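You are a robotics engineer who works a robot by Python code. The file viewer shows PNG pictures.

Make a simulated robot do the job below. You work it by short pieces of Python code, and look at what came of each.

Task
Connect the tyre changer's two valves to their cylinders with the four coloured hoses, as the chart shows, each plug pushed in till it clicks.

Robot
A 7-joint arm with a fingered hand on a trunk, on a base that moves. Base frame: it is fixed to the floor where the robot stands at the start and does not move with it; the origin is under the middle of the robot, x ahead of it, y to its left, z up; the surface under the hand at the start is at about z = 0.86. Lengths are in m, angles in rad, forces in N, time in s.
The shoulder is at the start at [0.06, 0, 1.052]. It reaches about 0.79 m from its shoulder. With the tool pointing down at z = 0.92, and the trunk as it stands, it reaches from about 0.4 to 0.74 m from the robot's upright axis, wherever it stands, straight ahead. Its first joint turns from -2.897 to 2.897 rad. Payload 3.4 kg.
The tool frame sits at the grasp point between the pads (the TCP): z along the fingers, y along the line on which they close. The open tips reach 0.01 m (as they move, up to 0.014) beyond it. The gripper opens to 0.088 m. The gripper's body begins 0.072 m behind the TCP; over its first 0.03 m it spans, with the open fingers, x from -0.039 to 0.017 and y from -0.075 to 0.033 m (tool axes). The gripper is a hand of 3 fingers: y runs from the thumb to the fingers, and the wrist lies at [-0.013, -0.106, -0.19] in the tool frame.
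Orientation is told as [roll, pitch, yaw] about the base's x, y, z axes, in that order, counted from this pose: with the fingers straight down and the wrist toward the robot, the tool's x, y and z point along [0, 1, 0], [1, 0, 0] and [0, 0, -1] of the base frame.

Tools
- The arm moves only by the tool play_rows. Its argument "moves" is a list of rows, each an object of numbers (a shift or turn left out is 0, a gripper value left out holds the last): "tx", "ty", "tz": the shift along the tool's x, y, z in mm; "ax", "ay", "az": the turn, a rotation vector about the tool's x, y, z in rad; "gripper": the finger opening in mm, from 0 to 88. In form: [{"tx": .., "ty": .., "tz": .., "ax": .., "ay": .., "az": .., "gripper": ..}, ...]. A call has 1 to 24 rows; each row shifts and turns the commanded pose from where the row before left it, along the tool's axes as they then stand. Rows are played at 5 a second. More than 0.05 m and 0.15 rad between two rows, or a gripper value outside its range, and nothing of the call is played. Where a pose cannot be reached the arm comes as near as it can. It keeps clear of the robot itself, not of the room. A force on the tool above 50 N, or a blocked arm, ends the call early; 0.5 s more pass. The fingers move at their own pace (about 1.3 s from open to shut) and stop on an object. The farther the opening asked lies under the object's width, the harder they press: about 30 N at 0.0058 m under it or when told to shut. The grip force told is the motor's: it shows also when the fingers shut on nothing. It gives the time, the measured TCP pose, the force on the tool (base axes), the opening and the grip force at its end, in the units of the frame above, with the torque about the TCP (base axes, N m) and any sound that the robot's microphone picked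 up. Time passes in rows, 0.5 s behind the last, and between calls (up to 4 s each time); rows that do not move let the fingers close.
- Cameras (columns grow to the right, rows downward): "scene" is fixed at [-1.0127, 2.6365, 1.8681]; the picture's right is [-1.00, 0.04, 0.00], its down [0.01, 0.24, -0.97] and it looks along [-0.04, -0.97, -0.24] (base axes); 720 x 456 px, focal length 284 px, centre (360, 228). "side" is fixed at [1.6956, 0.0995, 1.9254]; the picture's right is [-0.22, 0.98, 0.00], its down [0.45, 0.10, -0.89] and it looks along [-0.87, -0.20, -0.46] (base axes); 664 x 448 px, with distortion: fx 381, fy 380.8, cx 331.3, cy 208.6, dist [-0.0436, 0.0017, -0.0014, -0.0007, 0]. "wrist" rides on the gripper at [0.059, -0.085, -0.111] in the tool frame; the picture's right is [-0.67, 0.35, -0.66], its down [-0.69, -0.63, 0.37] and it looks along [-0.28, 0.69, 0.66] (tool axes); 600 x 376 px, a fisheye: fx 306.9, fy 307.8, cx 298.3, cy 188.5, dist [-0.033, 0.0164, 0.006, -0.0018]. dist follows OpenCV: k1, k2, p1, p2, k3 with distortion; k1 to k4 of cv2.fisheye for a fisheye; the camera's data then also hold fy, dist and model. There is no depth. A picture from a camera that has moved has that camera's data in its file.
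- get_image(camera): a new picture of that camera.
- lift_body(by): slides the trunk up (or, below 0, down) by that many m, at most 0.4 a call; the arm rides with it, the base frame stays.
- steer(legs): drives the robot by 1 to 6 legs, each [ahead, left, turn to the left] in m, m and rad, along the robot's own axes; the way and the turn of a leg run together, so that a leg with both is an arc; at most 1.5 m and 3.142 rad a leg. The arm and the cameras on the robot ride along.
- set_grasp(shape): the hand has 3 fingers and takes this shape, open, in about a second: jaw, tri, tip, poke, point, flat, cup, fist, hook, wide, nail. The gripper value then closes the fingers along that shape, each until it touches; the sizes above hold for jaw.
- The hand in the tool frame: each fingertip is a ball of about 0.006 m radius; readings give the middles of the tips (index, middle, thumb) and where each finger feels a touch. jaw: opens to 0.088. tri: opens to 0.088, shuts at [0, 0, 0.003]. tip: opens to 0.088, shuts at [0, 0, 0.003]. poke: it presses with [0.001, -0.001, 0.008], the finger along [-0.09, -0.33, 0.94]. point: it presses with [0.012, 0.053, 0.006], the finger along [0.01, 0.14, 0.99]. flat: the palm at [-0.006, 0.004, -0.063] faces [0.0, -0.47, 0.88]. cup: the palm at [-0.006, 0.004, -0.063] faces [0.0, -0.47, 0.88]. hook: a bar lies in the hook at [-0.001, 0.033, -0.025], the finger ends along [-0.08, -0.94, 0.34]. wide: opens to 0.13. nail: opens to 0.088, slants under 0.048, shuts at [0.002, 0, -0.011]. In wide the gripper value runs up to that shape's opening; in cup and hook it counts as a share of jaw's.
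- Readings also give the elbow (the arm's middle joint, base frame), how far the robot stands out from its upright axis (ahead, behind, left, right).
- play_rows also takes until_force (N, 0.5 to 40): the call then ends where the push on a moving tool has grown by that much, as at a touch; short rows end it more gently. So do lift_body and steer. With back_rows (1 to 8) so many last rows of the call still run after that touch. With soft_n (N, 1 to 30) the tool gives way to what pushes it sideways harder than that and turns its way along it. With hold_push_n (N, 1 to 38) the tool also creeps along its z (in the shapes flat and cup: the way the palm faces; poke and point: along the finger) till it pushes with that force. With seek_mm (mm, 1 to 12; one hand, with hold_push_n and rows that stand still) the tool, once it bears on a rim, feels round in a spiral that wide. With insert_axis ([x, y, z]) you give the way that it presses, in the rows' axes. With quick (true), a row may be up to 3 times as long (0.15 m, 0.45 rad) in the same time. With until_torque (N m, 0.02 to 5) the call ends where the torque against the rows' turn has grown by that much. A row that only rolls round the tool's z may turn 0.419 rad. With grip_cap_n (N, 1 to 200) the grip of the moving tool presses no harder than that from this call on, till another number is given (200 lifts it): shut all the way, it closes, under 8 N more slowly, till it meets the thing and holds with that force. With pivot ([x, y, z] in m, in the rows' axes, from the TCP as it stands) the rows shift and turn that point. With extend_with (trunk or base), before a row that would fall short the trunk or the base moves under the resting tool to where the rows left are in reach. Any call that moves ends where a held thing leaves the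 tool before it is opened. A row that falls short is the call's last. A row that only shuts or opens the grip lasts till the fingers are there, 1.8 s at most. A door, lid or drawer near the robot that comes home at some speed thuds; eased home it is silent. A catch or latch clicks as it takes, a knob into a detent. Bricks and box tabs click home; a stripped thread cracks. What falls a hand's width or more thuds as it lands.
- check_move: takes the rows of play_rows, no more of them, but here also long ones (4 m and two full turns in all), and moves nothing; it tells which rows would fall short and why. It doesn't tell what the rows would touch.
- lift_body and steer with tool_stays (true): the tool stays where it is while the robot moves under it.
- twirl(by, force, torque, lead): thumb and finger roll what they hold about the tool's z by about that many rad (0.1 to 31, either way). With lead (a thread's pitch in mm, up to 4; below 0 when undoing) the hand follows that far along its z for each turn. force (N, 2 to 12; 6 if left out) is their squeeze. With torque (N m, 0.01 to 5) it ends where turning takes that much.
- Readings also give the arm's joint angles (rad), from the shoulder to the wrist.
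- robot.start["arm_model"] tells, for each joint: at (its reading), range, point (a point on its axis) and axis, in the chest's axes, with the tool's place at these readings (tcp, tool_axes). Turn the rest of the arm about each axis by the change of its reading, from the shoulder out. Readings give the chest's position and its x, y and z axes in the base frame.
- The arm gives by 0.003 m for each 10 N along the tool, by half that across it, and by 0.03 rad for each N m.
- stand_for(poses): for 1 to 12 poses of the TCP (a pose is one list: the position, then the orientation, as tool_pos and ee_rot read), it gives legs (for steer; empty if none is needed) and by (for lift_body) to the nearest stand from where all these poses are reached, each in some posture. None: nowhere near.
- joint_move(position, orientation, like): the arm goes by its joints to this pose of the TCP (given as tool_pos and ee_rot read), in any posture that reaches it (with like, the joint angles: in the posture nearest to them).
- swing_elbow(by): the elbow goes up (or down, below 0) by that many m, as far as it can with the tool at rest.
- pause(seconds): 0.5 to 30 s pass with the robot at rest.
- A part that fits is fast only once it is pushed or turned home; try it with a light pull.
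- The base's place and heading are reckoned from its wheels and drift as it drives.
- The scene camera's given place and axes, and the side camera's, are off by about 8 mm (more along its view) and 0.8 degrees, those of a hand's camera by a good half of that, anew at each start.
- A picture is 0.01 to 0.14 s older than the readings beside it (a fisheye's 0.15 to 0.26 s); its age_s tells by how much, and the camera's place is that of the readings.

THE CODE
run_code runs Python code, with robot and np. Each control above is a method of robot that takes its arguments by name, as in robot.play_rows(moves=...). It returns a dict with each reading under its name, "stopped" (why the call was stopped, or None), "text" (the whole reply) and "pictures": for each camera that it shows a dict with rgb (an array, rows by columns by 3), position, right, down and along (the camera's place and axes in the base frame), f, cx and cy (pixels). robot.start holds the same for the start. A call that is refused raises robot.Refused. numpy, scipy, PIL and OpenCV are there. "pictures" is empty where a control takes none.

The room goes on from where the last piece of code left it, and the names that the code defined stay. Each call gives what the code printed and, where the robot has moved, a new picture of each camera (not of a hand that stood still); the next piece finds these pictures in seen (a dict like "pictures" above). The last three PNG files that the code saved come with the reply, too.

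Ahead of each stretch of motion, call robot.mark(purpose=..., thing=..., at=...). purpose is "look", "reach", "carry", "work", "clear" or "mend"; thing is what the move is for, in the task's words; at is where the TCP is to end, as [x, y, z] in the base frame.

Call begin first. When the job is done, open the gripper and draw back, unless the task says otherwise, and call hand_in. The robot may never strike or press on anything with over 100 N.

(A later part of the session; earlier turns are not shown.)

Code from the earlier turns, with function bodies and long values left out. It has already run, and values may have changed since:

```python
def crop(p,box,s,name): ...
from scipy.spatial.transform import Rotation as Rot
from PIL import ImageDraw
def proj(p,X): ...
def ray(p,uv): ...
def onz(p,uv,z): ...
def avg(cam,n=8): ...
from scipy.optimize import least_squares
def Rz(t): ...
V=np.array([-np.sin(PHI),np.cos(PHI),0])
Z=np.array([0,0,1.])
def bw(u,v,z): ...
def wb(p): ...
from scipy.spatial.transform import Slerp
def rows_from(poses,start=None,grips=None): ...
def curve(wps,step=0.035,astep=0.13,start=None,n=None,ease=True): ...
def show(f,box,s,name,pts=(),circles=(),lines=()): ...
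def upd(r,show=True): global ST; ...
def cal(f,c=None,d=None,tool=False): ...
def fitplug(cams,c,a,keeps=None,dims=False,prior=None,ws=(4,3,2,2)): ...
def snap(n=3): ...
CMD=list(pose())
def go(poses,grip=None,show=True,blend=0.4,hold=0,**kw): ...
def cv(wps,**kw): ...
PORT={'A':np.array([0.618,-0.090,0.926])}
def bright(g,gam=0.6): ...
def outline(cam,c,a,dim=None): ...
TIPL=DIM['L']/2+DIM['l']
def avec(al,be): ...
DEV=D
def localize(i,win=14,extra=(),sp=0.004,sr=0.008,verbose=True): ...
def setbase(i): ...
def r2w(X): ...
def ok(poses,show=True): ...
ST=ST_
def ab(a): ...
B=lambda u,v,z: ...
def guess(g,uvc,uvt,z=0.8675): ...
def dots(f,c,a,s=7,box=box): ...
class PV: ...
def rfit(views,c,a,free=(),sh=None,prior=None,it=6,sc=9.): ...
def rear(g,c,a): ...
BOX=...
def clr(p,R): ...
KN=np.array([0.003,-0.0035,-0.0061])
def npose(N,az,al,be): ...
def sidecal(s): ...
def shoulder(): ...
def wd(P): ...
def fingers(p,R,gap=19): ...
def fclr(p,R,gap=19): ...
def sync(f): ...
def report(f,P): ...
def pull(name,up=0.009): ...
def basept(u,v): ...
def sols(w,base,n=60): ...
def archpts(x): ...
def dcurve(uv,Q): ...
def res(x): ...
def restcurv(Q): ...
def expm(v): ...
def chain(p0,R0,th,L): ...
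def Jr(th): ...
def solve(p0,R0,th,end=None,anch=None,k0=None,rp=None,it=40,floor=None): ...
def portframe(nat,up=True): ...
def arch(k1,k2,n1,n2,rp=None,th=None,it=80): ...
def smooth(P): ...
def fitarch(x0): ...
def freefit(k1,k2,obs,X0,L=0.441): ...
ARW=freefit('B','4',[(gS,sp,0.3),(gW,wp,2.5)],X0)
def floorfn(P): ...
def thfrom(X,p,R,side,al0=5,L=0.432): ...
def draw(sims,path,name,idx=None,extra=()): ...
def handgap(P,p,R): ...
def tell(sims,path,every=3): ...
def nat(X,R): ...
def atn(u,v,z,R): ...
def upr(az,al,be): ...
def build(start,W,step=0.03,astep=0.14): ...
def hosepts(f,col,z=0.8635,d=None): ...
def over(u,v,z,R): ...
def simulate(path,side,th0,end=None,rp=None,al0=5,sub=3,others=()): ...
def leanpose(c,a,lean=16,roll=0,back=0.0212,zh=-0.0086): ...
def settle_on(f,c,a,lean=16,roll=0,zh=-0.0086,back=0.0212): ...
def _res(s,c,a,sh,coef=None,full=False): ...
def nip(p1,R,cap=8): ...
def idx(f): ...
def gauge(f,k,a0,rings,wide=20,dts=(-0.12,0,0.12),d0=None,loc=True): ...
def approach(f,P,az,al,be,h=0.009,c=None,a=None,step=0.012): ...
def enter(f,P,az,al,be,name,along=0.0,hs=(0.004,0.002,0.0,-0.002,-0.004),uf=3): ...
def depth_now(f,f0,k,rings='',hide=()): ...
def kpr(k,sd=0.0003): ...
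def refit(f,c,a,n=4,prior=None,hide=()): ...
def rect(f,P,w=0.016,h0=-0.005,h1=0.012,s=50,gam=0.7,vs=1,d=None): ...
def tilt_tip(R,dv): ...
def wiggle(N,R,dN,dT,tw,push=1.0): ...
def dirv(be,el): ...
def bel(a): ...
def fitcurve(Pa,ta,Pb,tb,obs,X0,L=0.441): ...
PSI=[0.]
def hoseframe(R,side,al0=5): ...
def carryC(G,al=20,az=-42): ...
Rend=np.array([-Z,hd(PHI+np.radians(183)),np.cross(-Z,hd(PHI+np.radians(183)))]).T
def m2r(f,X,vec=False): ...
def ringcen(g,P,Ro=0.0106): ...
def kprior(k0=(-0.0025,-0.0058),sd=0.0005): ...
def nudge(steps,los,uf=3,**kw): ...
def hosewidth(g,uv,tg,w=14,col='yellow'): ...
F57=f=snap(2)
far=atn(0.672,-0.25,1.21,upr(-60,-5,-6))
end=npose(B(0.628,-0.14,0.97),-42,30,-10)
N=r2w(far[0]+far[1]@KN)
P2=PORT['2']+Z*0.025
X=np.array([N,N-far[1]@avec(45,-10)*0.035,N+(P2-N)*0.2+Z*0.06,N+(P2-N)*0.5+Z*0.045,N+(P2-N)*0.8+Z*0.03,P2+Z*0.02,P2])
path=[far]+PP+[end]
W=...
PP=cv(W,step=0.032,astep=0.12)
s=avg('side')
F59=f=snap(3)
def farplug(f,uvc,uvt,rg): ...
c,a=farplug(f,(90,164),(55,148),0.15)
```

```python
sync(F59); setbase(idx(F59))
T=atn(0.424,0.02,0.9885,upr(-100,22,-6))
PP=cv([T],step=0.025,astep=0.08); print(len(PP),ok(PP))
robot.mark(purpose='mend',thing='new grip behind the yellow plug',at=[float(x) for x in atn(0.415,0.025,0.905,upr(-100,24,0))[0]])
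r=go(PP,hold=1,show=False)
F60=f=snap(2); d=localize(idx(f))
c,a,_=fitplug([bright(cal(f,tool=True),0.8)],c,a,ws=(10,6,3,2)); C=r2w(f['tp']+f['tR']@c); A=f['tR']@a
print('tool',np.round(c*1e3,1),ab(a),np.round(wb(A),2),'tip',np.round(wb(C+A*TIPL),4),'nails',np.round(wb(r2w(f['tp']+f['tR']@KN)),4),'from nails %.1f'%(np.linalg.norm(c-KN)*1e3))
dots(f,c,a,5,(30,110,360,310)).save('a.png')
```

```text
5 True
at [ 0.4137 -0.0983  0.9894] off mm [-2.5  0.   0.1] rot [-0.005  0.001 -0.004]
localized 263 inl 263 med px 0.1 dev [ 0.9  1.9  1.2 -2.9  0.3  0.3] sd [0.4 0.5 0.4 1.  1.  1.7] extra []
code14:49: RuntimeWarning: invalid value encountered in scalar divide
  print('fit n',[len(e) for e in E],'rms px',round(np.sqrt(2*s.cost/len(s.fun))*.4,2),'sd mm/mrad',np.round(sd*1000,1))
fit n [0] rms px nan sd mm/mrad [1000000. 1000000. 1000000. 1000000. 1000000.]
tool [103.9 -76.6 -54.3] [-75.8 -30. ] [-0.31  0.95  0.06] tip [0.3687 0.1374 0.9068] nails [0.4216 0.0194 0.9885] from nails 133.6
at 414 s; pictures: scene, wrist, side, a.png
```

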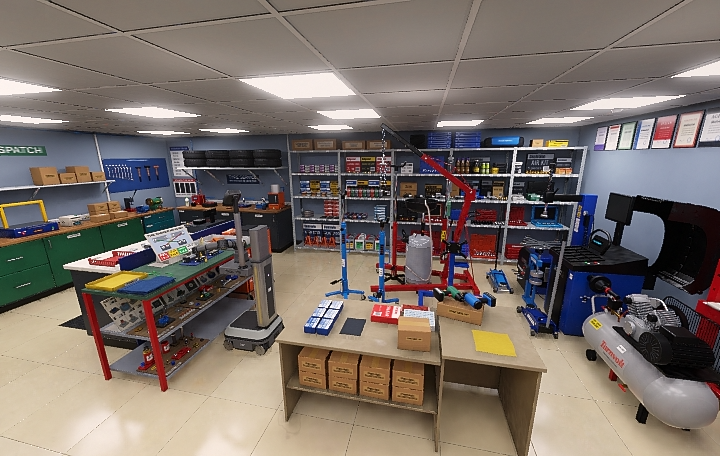

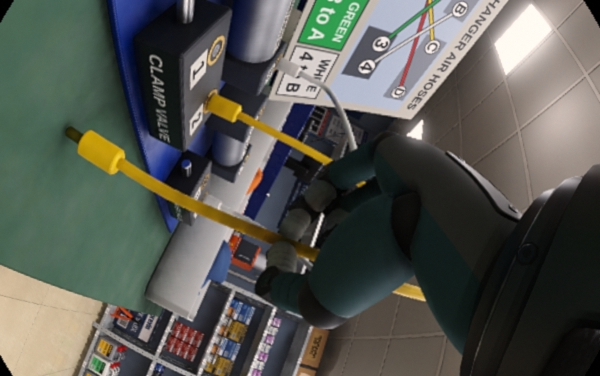

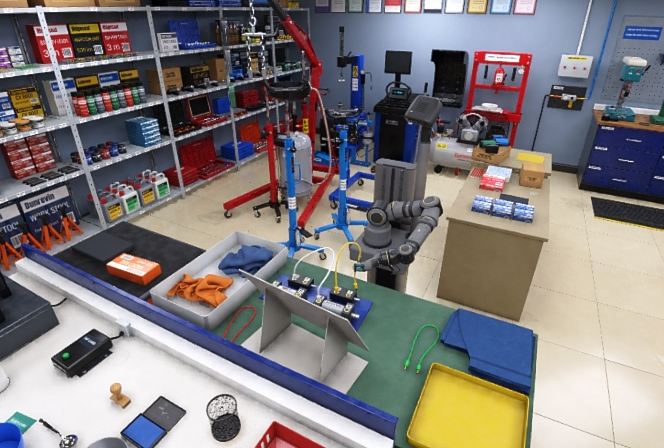

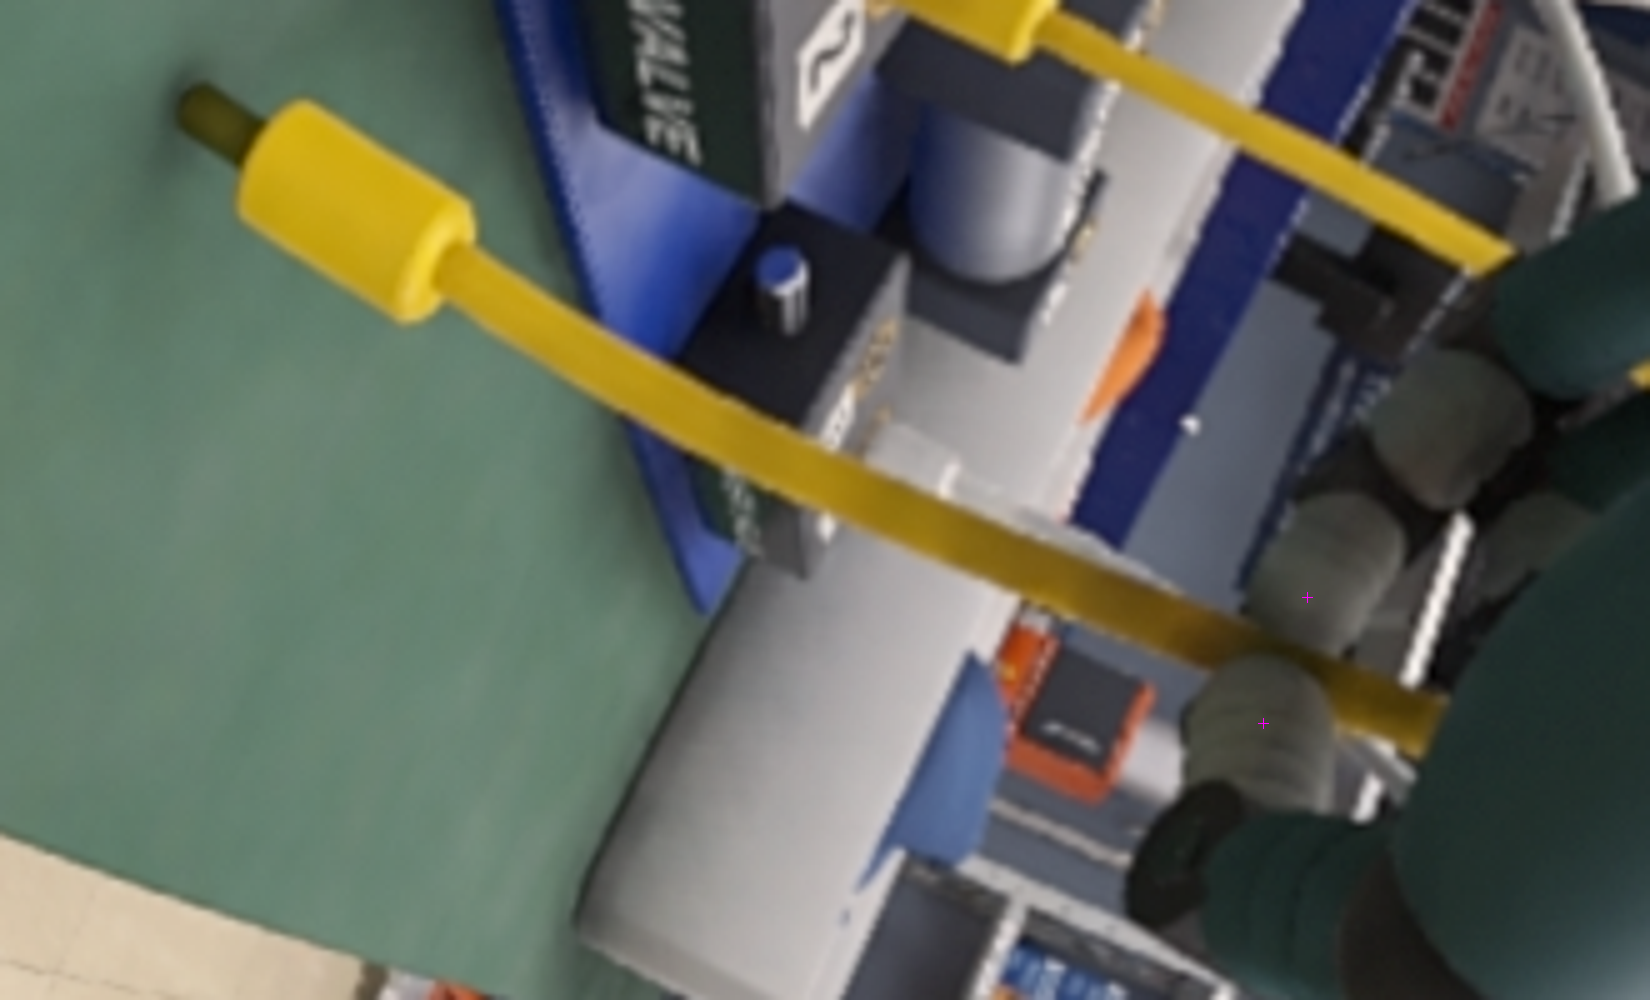

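```python
c,a=farplug(F60,(101,152),(68,131),0.16)
sync(F60); p,R=CMD; N0=p+R@KN; tip=p+R@(c+a*TIPL)
dirn=(tip-N0)/np.linalg.norm(tip-N0); print(np.round(wb(dirn),2))
PP=[(p,R)]+[(p+dirn*t,R) for t in (0.004,0.011,0.019,0.025)]
r=go(PP,grip=[4.5]*5,hold=1,show=False); print(r['finger_gap'],r['fingertips'],r['contact_force'],r['stopped'])
F61=f=snap(2)
show(bright(cal(f,tool=True),0.8),(30,110,360,310),5,'a.png',pts=ST['fingertips'])
```

```text
fit n [57] rms px 0.21 sd mm/mrad [ 0.2  0.3  0.6  9.  15.4]
tool [ 99.2 -13.5  31.7] [10.8 -9.8] bench [0.423 0.02  0.885] [-0.02  0.2  -0.98] tip [0.4221 0.0245 0.8601] from nails 103.8
[ 0.    0.04 -1.  ]
at [ 0.4161 -0.0969  0.9644] off mm [ 2.   0.5 -0. ] rot [ 0.    -0.001 -0.002]
0.005 [[0.0035, 0.0091, -0.0091], [-0.0069, -0.0035, -0.0404], [0.0028, -0.0089, -0.0107]] [0.4, -0.6, 0.6] None
at 416 s; pictures: scene, wrist, side, a.png
```

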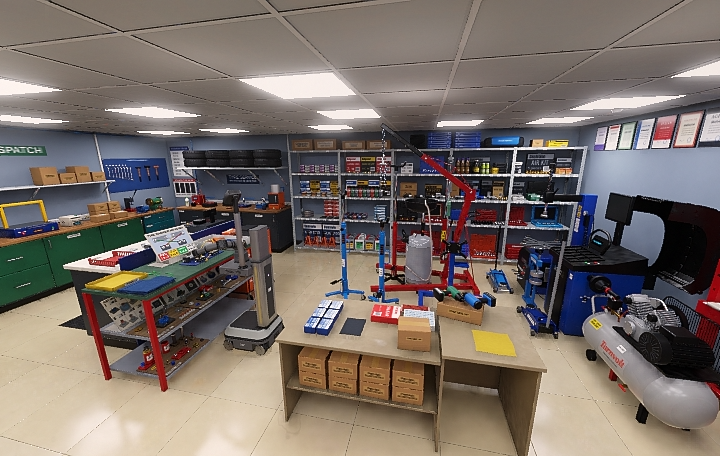

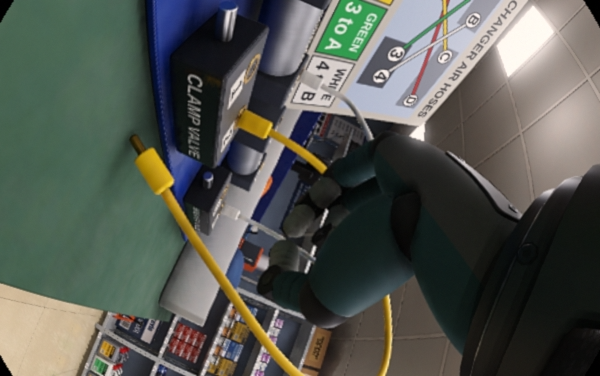

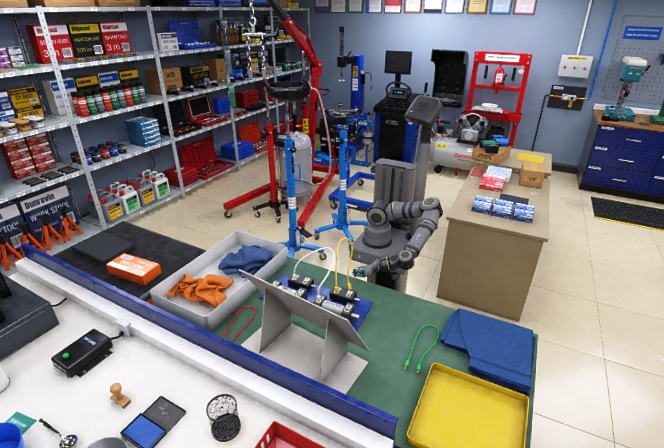

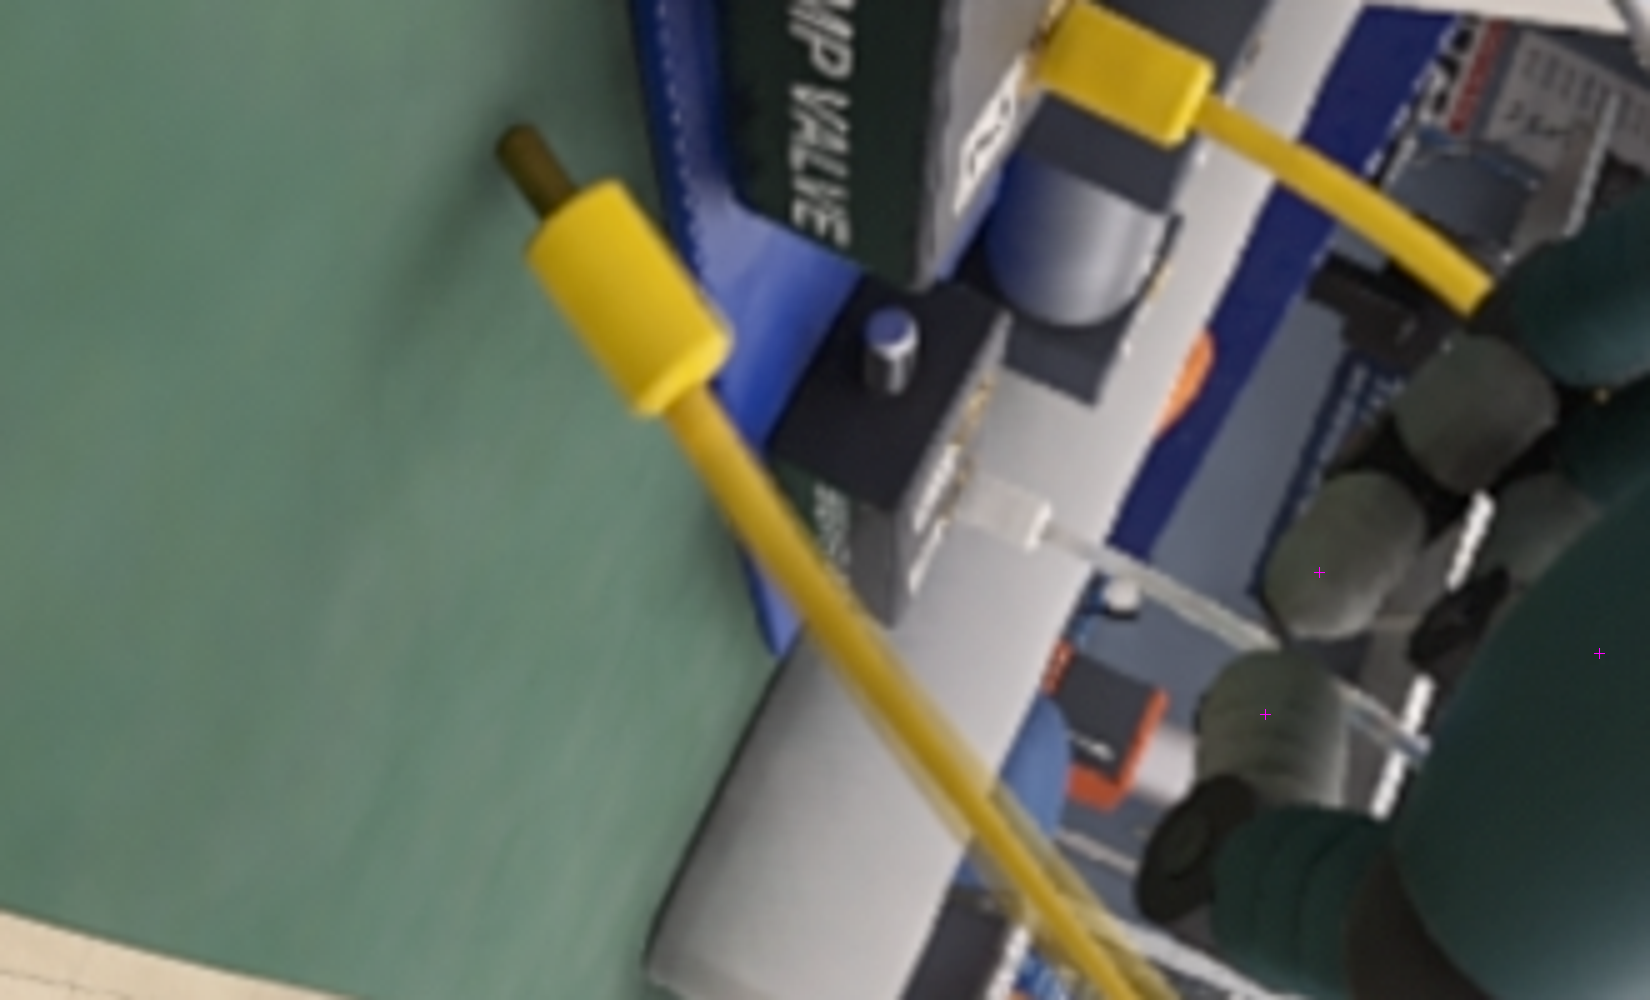

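```python
r=upd(robot.pause(seconds=1.5),False)
F62=f=snap(4); d=localize(idx(f))
c,a=farplug(f,(155,170),(132,138),0.16)
g=cal(f,tool=True)
for k in range(2):
    v=PV(g,c,a,hide=rear(g,c,a),sig=0.6,gam=1.3); c,a,sh,sd,rms=rfit([v],c,a,it=6)
Rm=Rot.from_rotvec(d[3:]).as_matrix(); cY=f['tp']+d[:3]+Rm@f['tR']@c; aY=Rm@f['tR']@a
print(np.round(wb(cY),4),bel(aY),'tip',np.round(wb(cY+aY*TIPL),4),'grip point',np.round(wb(cY-aY*0.021),4))
dots(f,c,a,4,(90,100,400,376)).save('a.png')
s=avg('side'); crop(s,(310,220,400,320),10,'b.png')
```

```text
localized 303 inl 302 med px 0.11 dev [-0.7  2.3 -0.2 -1.5  2.4  2.8] sd [0.4 0.5 0.4 0.9 0.9 1.4] extra []
fit n [32] rms px 0.38 sd mm/mrad [  0.8   1.7   2.6 102.  257. ]
tool [71.2 26.5 70.2] [-15.5  22.4] bench [ 0.452 -0.032  0.876] [ 0.57  0.45 -0.69] tip [ 0.4664 -0.0207  0.8583] from nails 106.6
[ 0.4484 -0.0236  0.8787] [ 37.6 -34.9] tip [ 0.4646 -0.0111  0.8644] grip point [ 0.4347 -0.0341  0.8907]
at 419 s; pictures: scene, wrist, side, a.png, b.png
```

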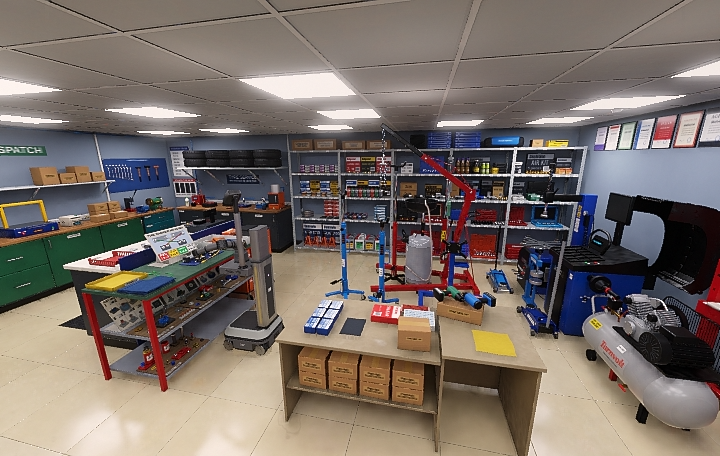

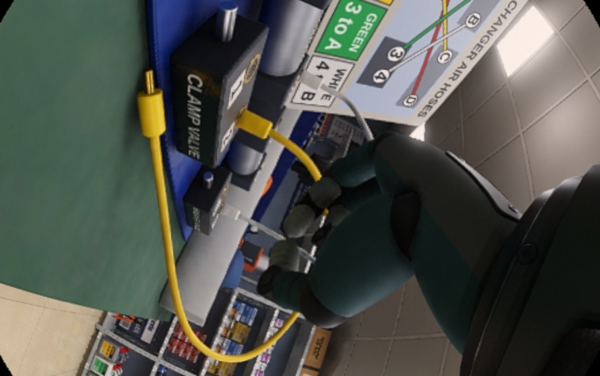

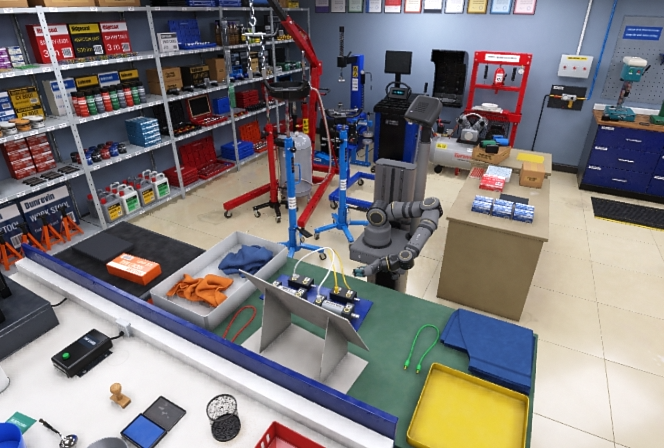

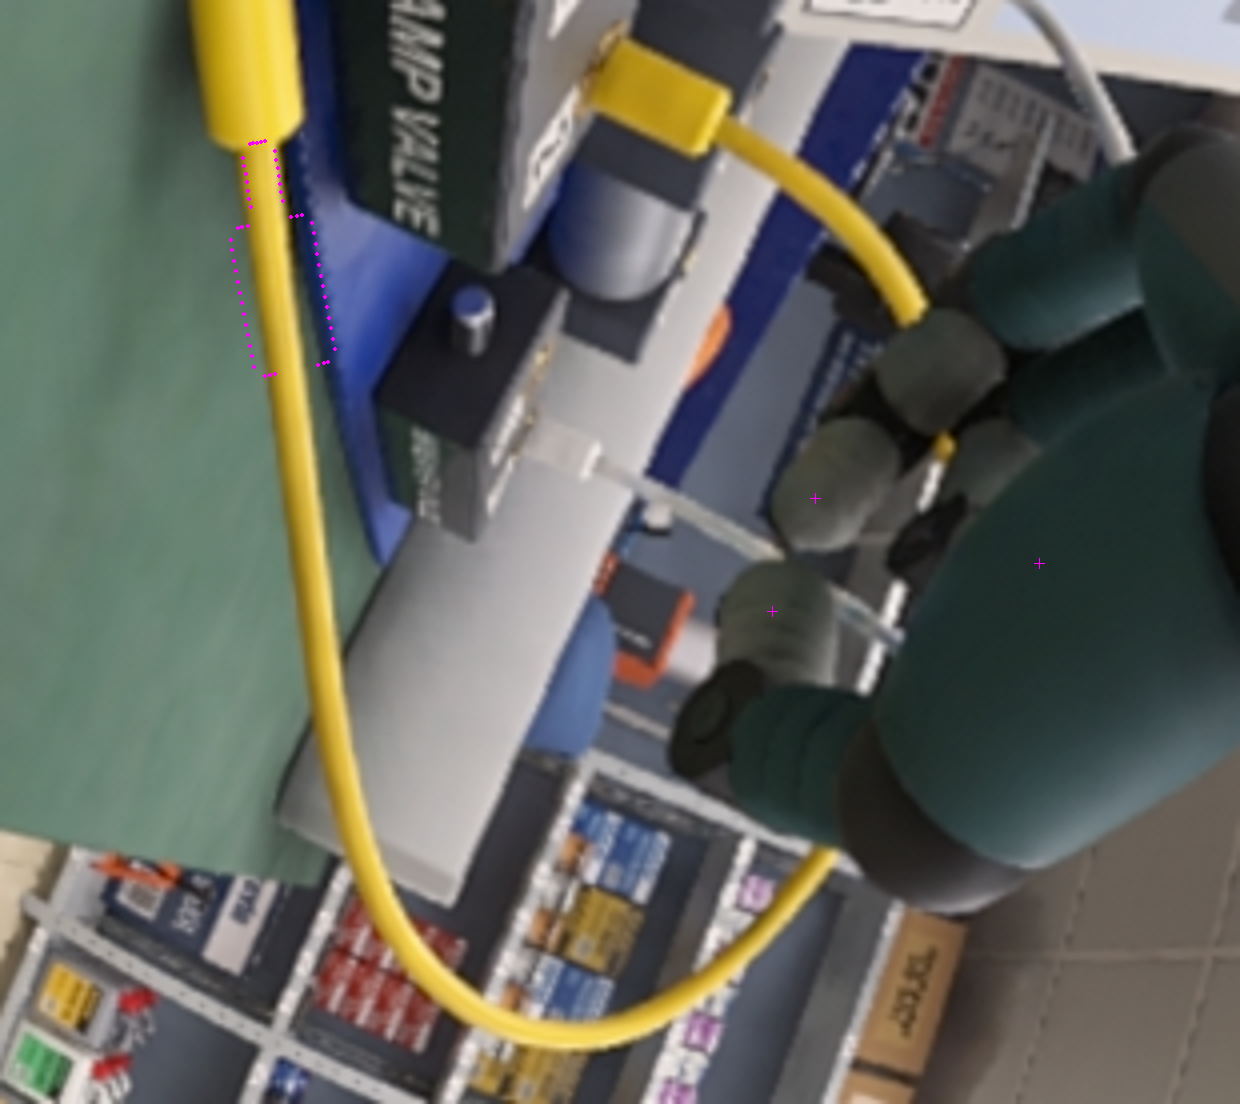

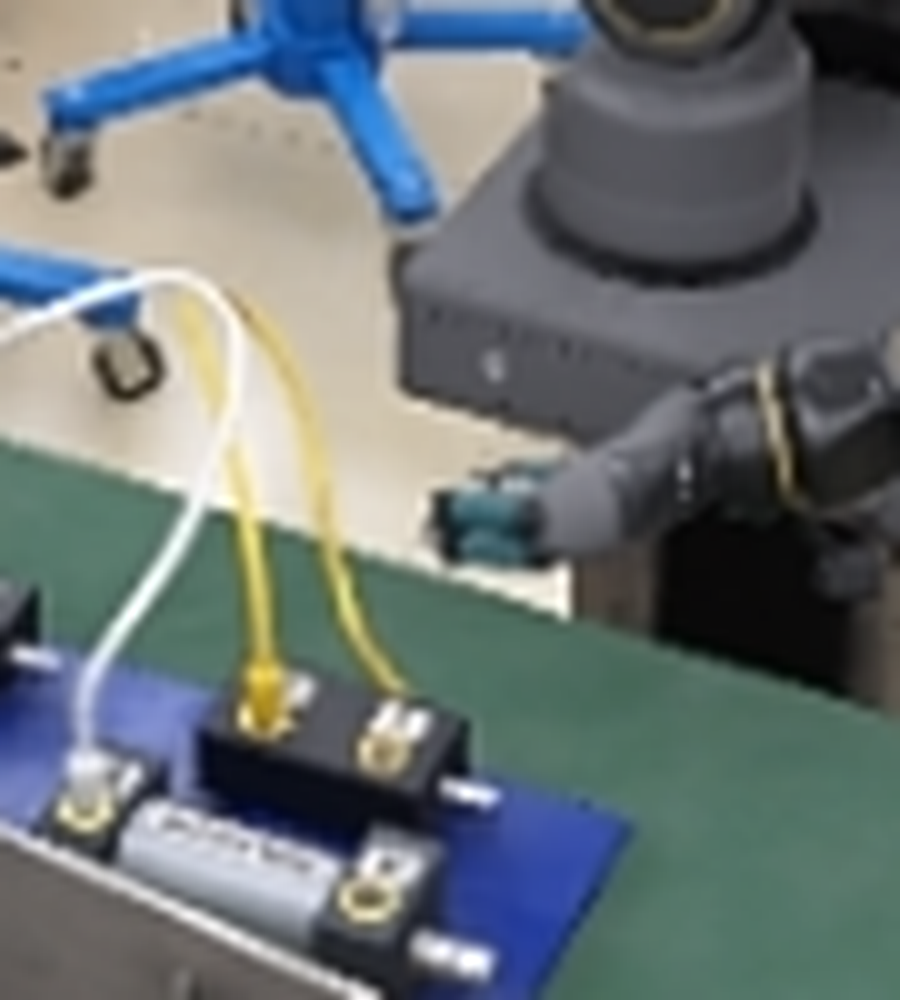

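```python
F63=f=snap(4); DEV[idx(f)]=d; g=cal(f,d=d); g63=g
c,a=guess(g,(152,114),(149.5,72),0.87); a=a-Z*0.3; a/=np.linalg.norm(a)
c,a,_=fitplug([g],c,a,ws=(5,3,2,2)); print(np.round(wb(c),4),bel(a),'front rim low %.4f'%(c[2]+a[2]*0.012-0.007*np.sqrt(1-a[2]**2)),'tip',np.round(wb(c+a*TIPL),4))
cY,aY=c,a
im=show(bright(g,0.8),(115,55,195,165),9,None); dd=ImageDraw.Draw(im)
for q in proj(g,outline(g,c,a)[0]):
    x,y=(q[0]-115+.5)*9-.5,(q[1]-55+.5)*9-.5; dd.ellipse([x-2,y-2,x+2,y+2],fill=(255,0,255))
im.save('a.png')
s=avg('side'); S=sidecal(s)
ow=np.array([(275,250),(300,500),(335,760),(400,930),(480,1020),(580,1035),(700,980),(820,860),(790,175),(880,255)])/4+[89.6,99.6]
os_=np.array([(262,620),(240,490),(215,390),(190,310),(250,310),(300,400),(325,510),(345,610),(385,680)])/10+[309.5,219.5]
X0=np.array([PORT['2']+Z*0.025,bw(0.47,-0.035,1.0),bw(0.35,-0.06,1.0),bw(0.37,-0.04,0.92),cY-aY*0.012])
XY=fitcurve(PORT['2']+Z*0.025,Z,cY-aY*0.012,aY,[(g,ow,1.0),(S,os_,0.7)],X0)
cr,ar=m2r(F63,cY),m2r(F63,aY,True)
for lean,roll in ((14,0),(14,10),(8,0)):
    G=leanpose(cr,ar,lean,roll,0.0212,-0.0075); print(lean,roll,clr(*G),fclr(*G),wd([G]),handgap(XY[::-10],*G),np.round(wb(r2w(G[0]+G[1]@KN)),3))
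```

```text
fit n [46] rms px 0.41 sd mm/mrad [ 0.3  1.   0.5 15.2 16.8]
[0.4592 0.0194 0.8697] [87.7 -2.5] front rim low 0.8622 tip [0.4602 0.0443 0.8687]
cost 29.2 len 0.445
[[ 0.518 -0.023  0.931]
 [ 0.512 -0.031  0.966]
 [ 0.496 -0.049  0.994]
 [ 0.471 -0.072  1.01 ]
 [ 0.442 -0.094  1.017]
 [ 0.409 -0.108  1.013]
 [ 0.376 -0.109  0.998]
 [ 0.358 -0.094  0.97 ]
 [ 0.364 -0.076  0.94 ]
 [ 0.39  -0.061  0.916]
 [ 0.417 -0.043  0.899]
 [ 0.444 -0.022  0.881]
 [ 0.459  0.007  0.87 ]]
14 0 (-11, 'fing', 'v12') (np.float64(-8.0), 'v12') [293] (10, 'thumb') [ 0.455 -0.001  0.87 ]
14 10 (-11, 'fing', 'v12') (np.float64(-8.0), 'v12') [264] (7, 'body') [ 0.455 -0.001  0.869]
8 0 (-11, 'fing', 'v12') (np.float64(-8.0), 'v12') [292] (13, 'thumb') [ 0.455 -0.001  0.87 ]
at 419 s; pictures: a.png
```

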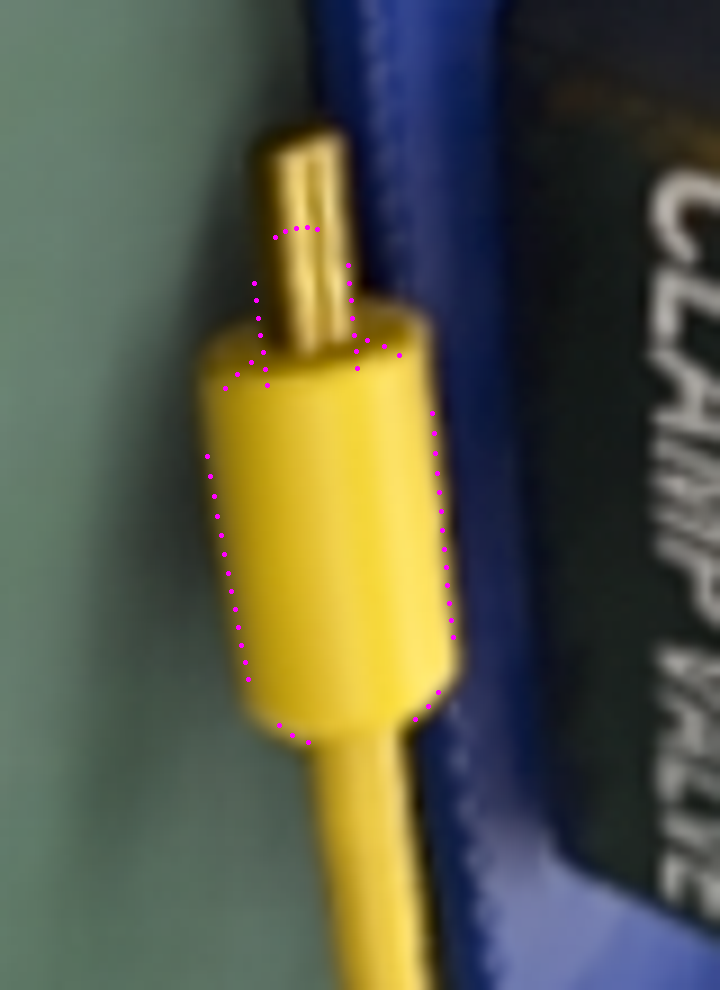

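```python
def keyfit(g,kp,c,a,ws=(2,2),prior=None):
    """start from marked pixels of tip, front face and rear face"""
    def un(x): a_=x[3:]/np.linalg.norm(x[3:]); return x[:3],a_
    def res(x):
        c_,a_=un(x); r=(proj(g,np.array([c_+a_*t for t in (TIPL,0.012,-0.012)]))-kp).ravel()
        return np.r_[r,(np.linalg.norm(x[3:])-1)*10,prior(c_,a_) if prior else []]
    c,a=un(least_squares(res,np.r_[c,a],x_scale=[1e-3]*3+[.05]*3).x); print('keys',np.round(wb(c),4),bel(a))
    c,a,_=fitplug([g],c,a,ws=ws); return c,a
kp=np.array([(299,140),(316,338),(353,690)])/9+[114.55,54.55]
touch=lambda c,a:np.array([(min(c[2]+a[2]*0.012-0.007*np.sqrt(1-a[2]**2),c[2]+a[2]*0.024-0.0028)-0.860)/0.0005])
c,a=keyfit(g,kp,onz(g,(152,112),0.872),dirv(50,-20),prior=touch)
print(np.round(wb(c),4),bel(a),'touch',touch(c,a),'tip',np.round(wb(c+a*TIPL),4))
cY,aY=c,a
im=show(bright(g,0.8),(115,55,195,165),9,None); dd=ImageDraw.Draw(im)
for q in proj(g,outline(g,c,a)[0]):
    x,y=(q[0]-115+.5)*9-.5,(q[1]-55+.5)*9-.5; dd.ellipse([x-2,y-2,x+2,y+2],fill=(255,0,255))
im.save('a.png')
XY=fitcurve(PORT['2']+Z*0.025,Z,cY-aY*0.012,aY,[(g,ow,1.0),(S,os_,0.7)],X0)
cr,ar=m2r(F63,cY),m2r(F63,aY,True)
for lean,roll in ((14,0),(14,10),(14,20),(8,0)):
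    G=leanpose(cr,ar,lean,roll,0.0212,-0.0075); print(lean,roll,clr(*G),fclr(*G),wd([G]),handgap(XY[::-10],*G),np.round(wb(r2w(G[0]+G[1]@KN)),3))
```

```text
keys [0.4591 0.0221 0.8699] [ 70.4 -15.5]
fit n [57] rms px 0.25 sd mm/mrad [ 0.3  0.8  0.4 17.7 15. ]
[0.4593 0.0217 0.8696] [ 74.2 -13.1] touch [0.18204377] tip [0.466  0.0451 0.864 ]
cost 23.0 len 0.445
[[ 0.518 -0.023  0.931]
 [ 0.512 -0.031  0.966]
 [ 0.496 -0.049  0.994]
 [ 0.471 -0.072  1.01 ]
 [ 0.443 -0.094  1.017]
 [ 0.409 -0.109  1.014]
 [ 0.376 -0.111  0.998]
 [ 0.358 -0.096  0.971]
 [ 0.364 -0.078  0.941]
 [ 0.388 -0.062  0.917]
 [ 0.415 -0.043  0.9  ]
 [ 0.439 -0.02   0.885]
 [ 0.456  0.01   0.872]]
14 0 (-11, 'fing', 'v12') (np.float64(-8.0), 'v12') [290] (23, 'thumb') [0.45  0.003 0.873]
14 10 (-6, 'fing', 'v12') (np.float64(-5.4), 'v12') [264] (25, 'thumb') [0.45  0.003 0.873]
14 20 (1, 'fing', 'v12') (np.float64(0.6), 'v12') [244] (26, 'thumb') [0.451 0.003 0.872]
8 0 (-11, 'fing', 'v12') (np.float64(-8.0), 'v12') [298] (26, 'thumb') [0.45  0.003 0.873]
at 419 s; pictures: a.png
```

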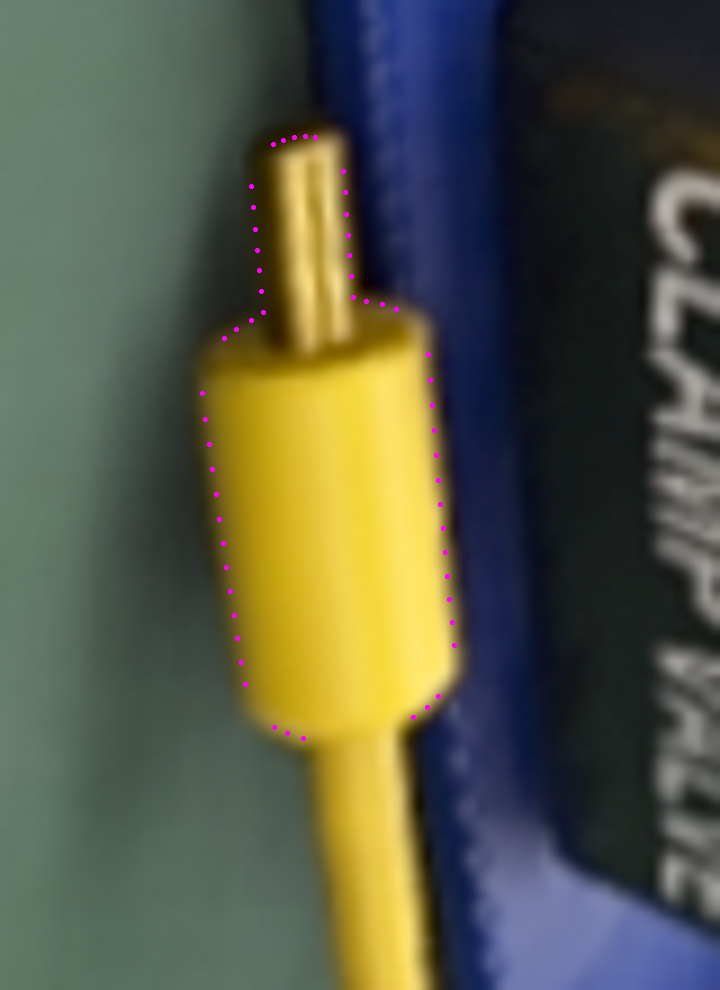

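```python
show(bright(g,0.6),(150,0,300,200),6,'a.png',lines=[[bw(0.48,v,z) for v in np.linspace(-0.045,0.054,12)] for z in (0.866,0.906)]+[[bw(0.467,v,0.866) for v in np.linspace(-0.06,0.1,12)]])
def bclr(p,R,gap): return round(min(X[2]-r-0.86 for X,r in fingers(p,R,gap))*1e3,1)
for daz in (0,-8):
  for roll in (20,25,30,35):
    G=leanpose(cr,Rz(np.radians(daz))@ar,14,roll,0.0212,-0.0075); G=(G[0]+(cr-ar*0.0212)-(cr-Rz(np.radians(daz))@ar*0.0212),G[1])
    print(daz,roll,[(fclr(*G,gap=gp),bclr(*G,gp)) for gp in (13,16)],clr(*G),wd([G]))
```

```text
0 20 [((np.float64(1.7), 'v12'), np.float64(7.5)), ((np.float64(1.2), 'v12'), np.float64(7.0))] (1, 'fing', 'v12') [244]
0 25 [((np.float64(5.0), 'v12'), np.float64(5.0)), ((np.float64(3.7), 'v12'), np.float64(4.3))] (4, 'fing', 'v12') [238]
0 30 [((np.float64(6.8), 'v12'), np.float64(2.5)), ((np.float64(5.6), 'v12'), np.float64(1.8))] (6, 'thumb', 'bench') [234]
0 35 [((np.float64(8.7), 'v12'), np.float64(0.1)), ((np.float64(7.6), 'v12'), np.float64(-0.8))] (3, 'thumb', 'bench') [233]
-8 20 [((np.float64(2.4), 'v12'), np.float64(7.5)), ((np.float64(1.9), 'v12'), np.float64(7.0))] (1, 'fing', 'v12') [255]
-8 25 [((np.float64(5.7), 'v12'), np.float64(5.0)), ((np.float64(4.5), 'v12'), np.float64(4.3))] (4, 'fing', 'v12') [250]
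-8 30 [((np.float64(7.5), 'v12'), np.float64(2.5)), ((np.float64(6.3), 'v12'), np.float64(1.8))] (6, 'thumb', 'bench') [248]
-8 35 [((np.float64(9.3), 'v12'), np.float64(0.1)), ((np.float64(8.2), 'v12'), np.float64(-0.8))] (3, 'thumb', 'bench') [248]
at 419 s; pictures: a.png
```

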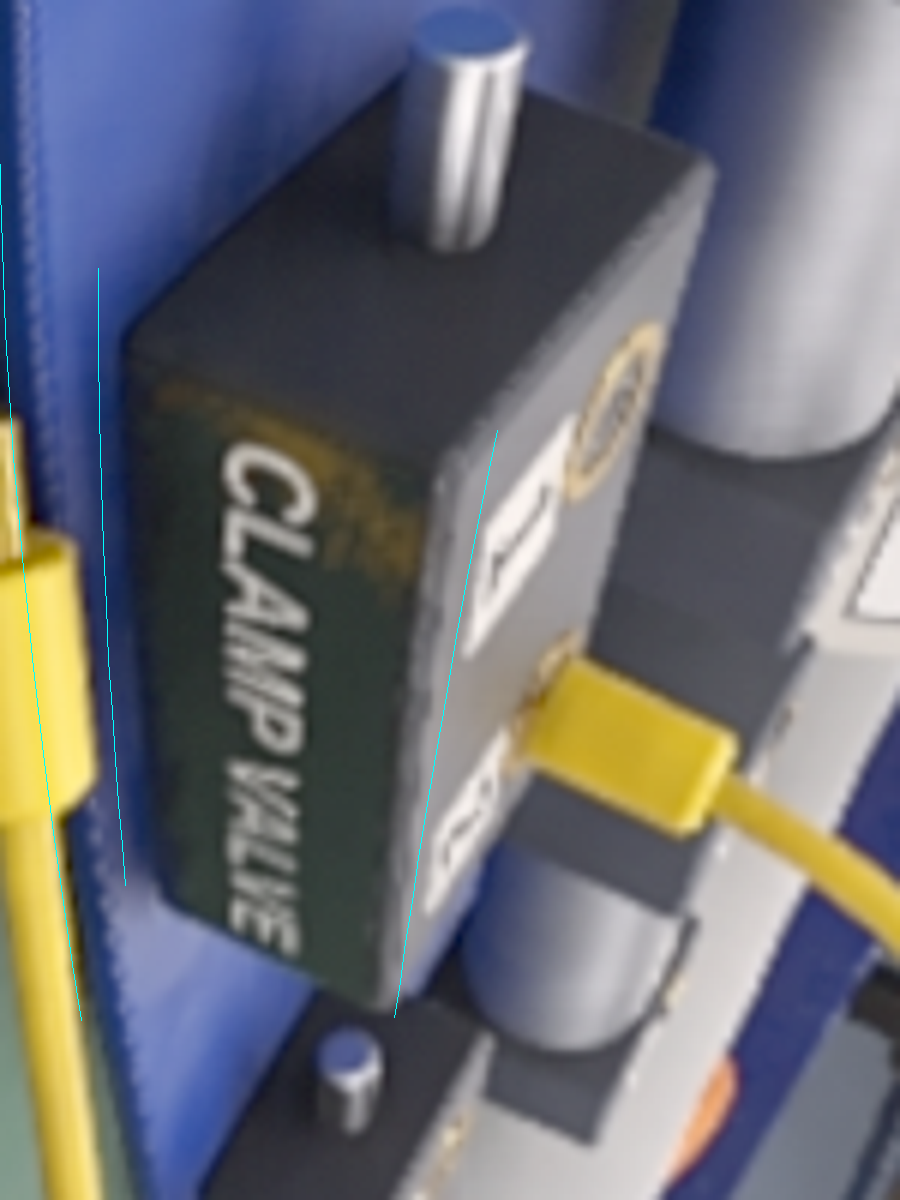

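```python
BOX['v12']=((0.477,0.535),(-0.045,0.05),(0.86,0.906)); BOX['plate']=((0.467,0.645),(-0.31,0.12),(0.8,0.868))
setbase(idx(F62))
robot.mark(purpose='mend',thing='new grip behind the yellow plug',at=[float(x) for x in leanpose(cr,ar,14,28)[0]])
r=upd(robot.steer(legs=[[-0.06,0,0]],tool_stays=True),False); print(r['stopped'],ST['robot x, y, heading'])
F64=f=snap(2); d=localize(idx(f)); setbase(idx(f)); sync(f)
def gpose(f,cY,aY,lean,roll,daz=0,zh=-0.0075,back=0.0212):
    c_,a_=m2r(f,cY),m2r(f,aY,True); a2=Rz(np.radians(daz))@a_; return leanpose(c_-a_*back+a2*back,a2,lean,roll,back,zh)
G=gpose(f,cY,aY,14,28,-5); hov=(G[0]-G[1][:,2]*0.028,G[1])
pre=cv([(G[0]-G[1][:,2]*0.06+V*0.01,Slerp([0,1],Rot.from_matrix([CMD[1],G[1]]))(0.7).as_matrix()),hov],step=0.03,astep=0.13)
print(len(pre),ok(pre+[G]),wd(pre+[G]),min(clr(*w) for w in pre),min(handgap(XY[::-10],*w) for w in pre))
```

```text
None [-0.0651, -0.0106, -0.259]
localized 298 inl 297 med px 0.11 dev [-2.4  3.1  0.7 -1.8  1.2  1. ] sd [0.4 0.5 0.4 0.9 0.9 1.4] extra []
11 True [417, 404, 389, 374, 358, 343, 327, 312, 298, 288, 285, 300] (28, 'fing', 'v12') (39, 'thumb')
at 421 s; pictures: scene, wrist, side
```

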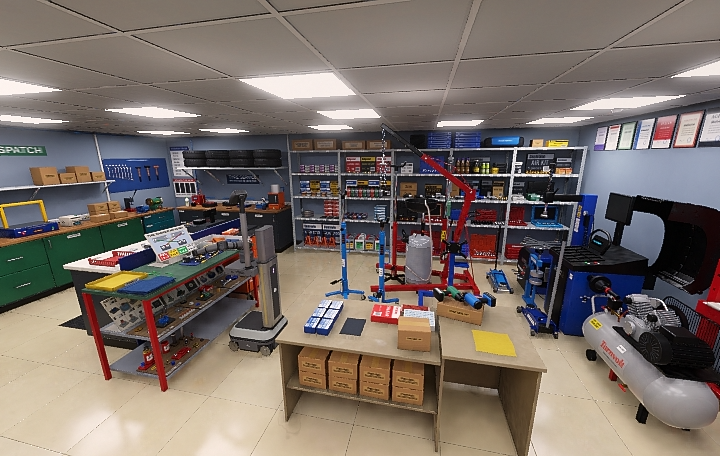

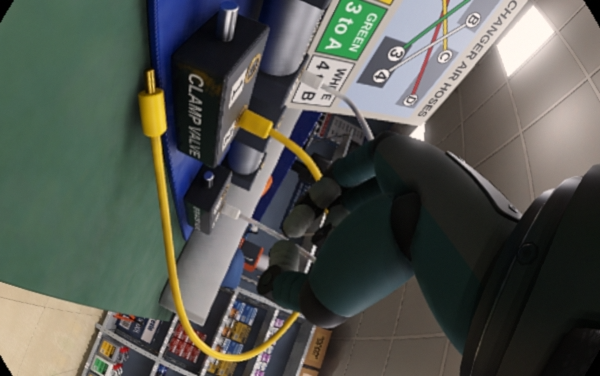

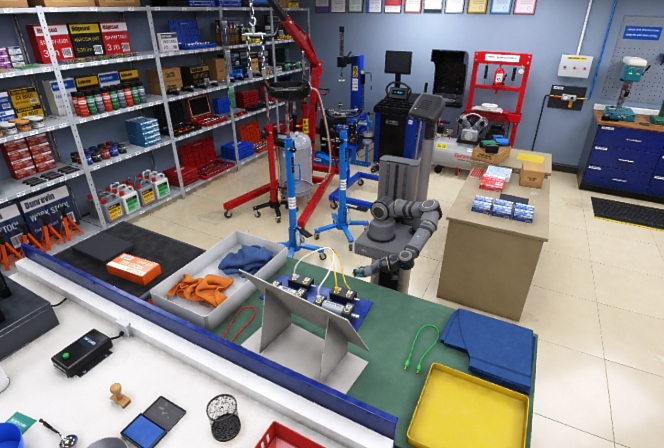

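```python
r=go(pre,grip=15,hold=1,show=False)
F65=f=snap(2); d=localize(idx(f)); g65=cal(f,d=d); g64=cal(F64,d=DEV[idx(F64)])
c,a,_=fitplug([g63,g65],cY,aY,ws=(5,3,2,2)); print(np.round(wb(c),4),bel(a))
show(bright(g65,0.8),(120,100,400,330),5,'a.png',pts=[c,c+a*TIPL,c-a*0.0212])
```

```text
at [ 0.4311 -0.1121  0.8919] off mm [-1.2  1.1  0.2] rot [ 0.    -0.001 -0.003]
localized 391 inl 389 med px 0.15 dev [-1.8  2.   0.4 -5.8  4.5  3.2] sd [0.5 0.4 0.3 0.6 1.1 1.7] extra []
fit n [57, 57] rms px 0.46 sd mm/mrad [0.1 0.2 0.1 9.  7.3]
[0.4586 0.0227 0.8698] [ 75. -10.]
at 424 s; pictures: scene, wrist, side, a.png
```

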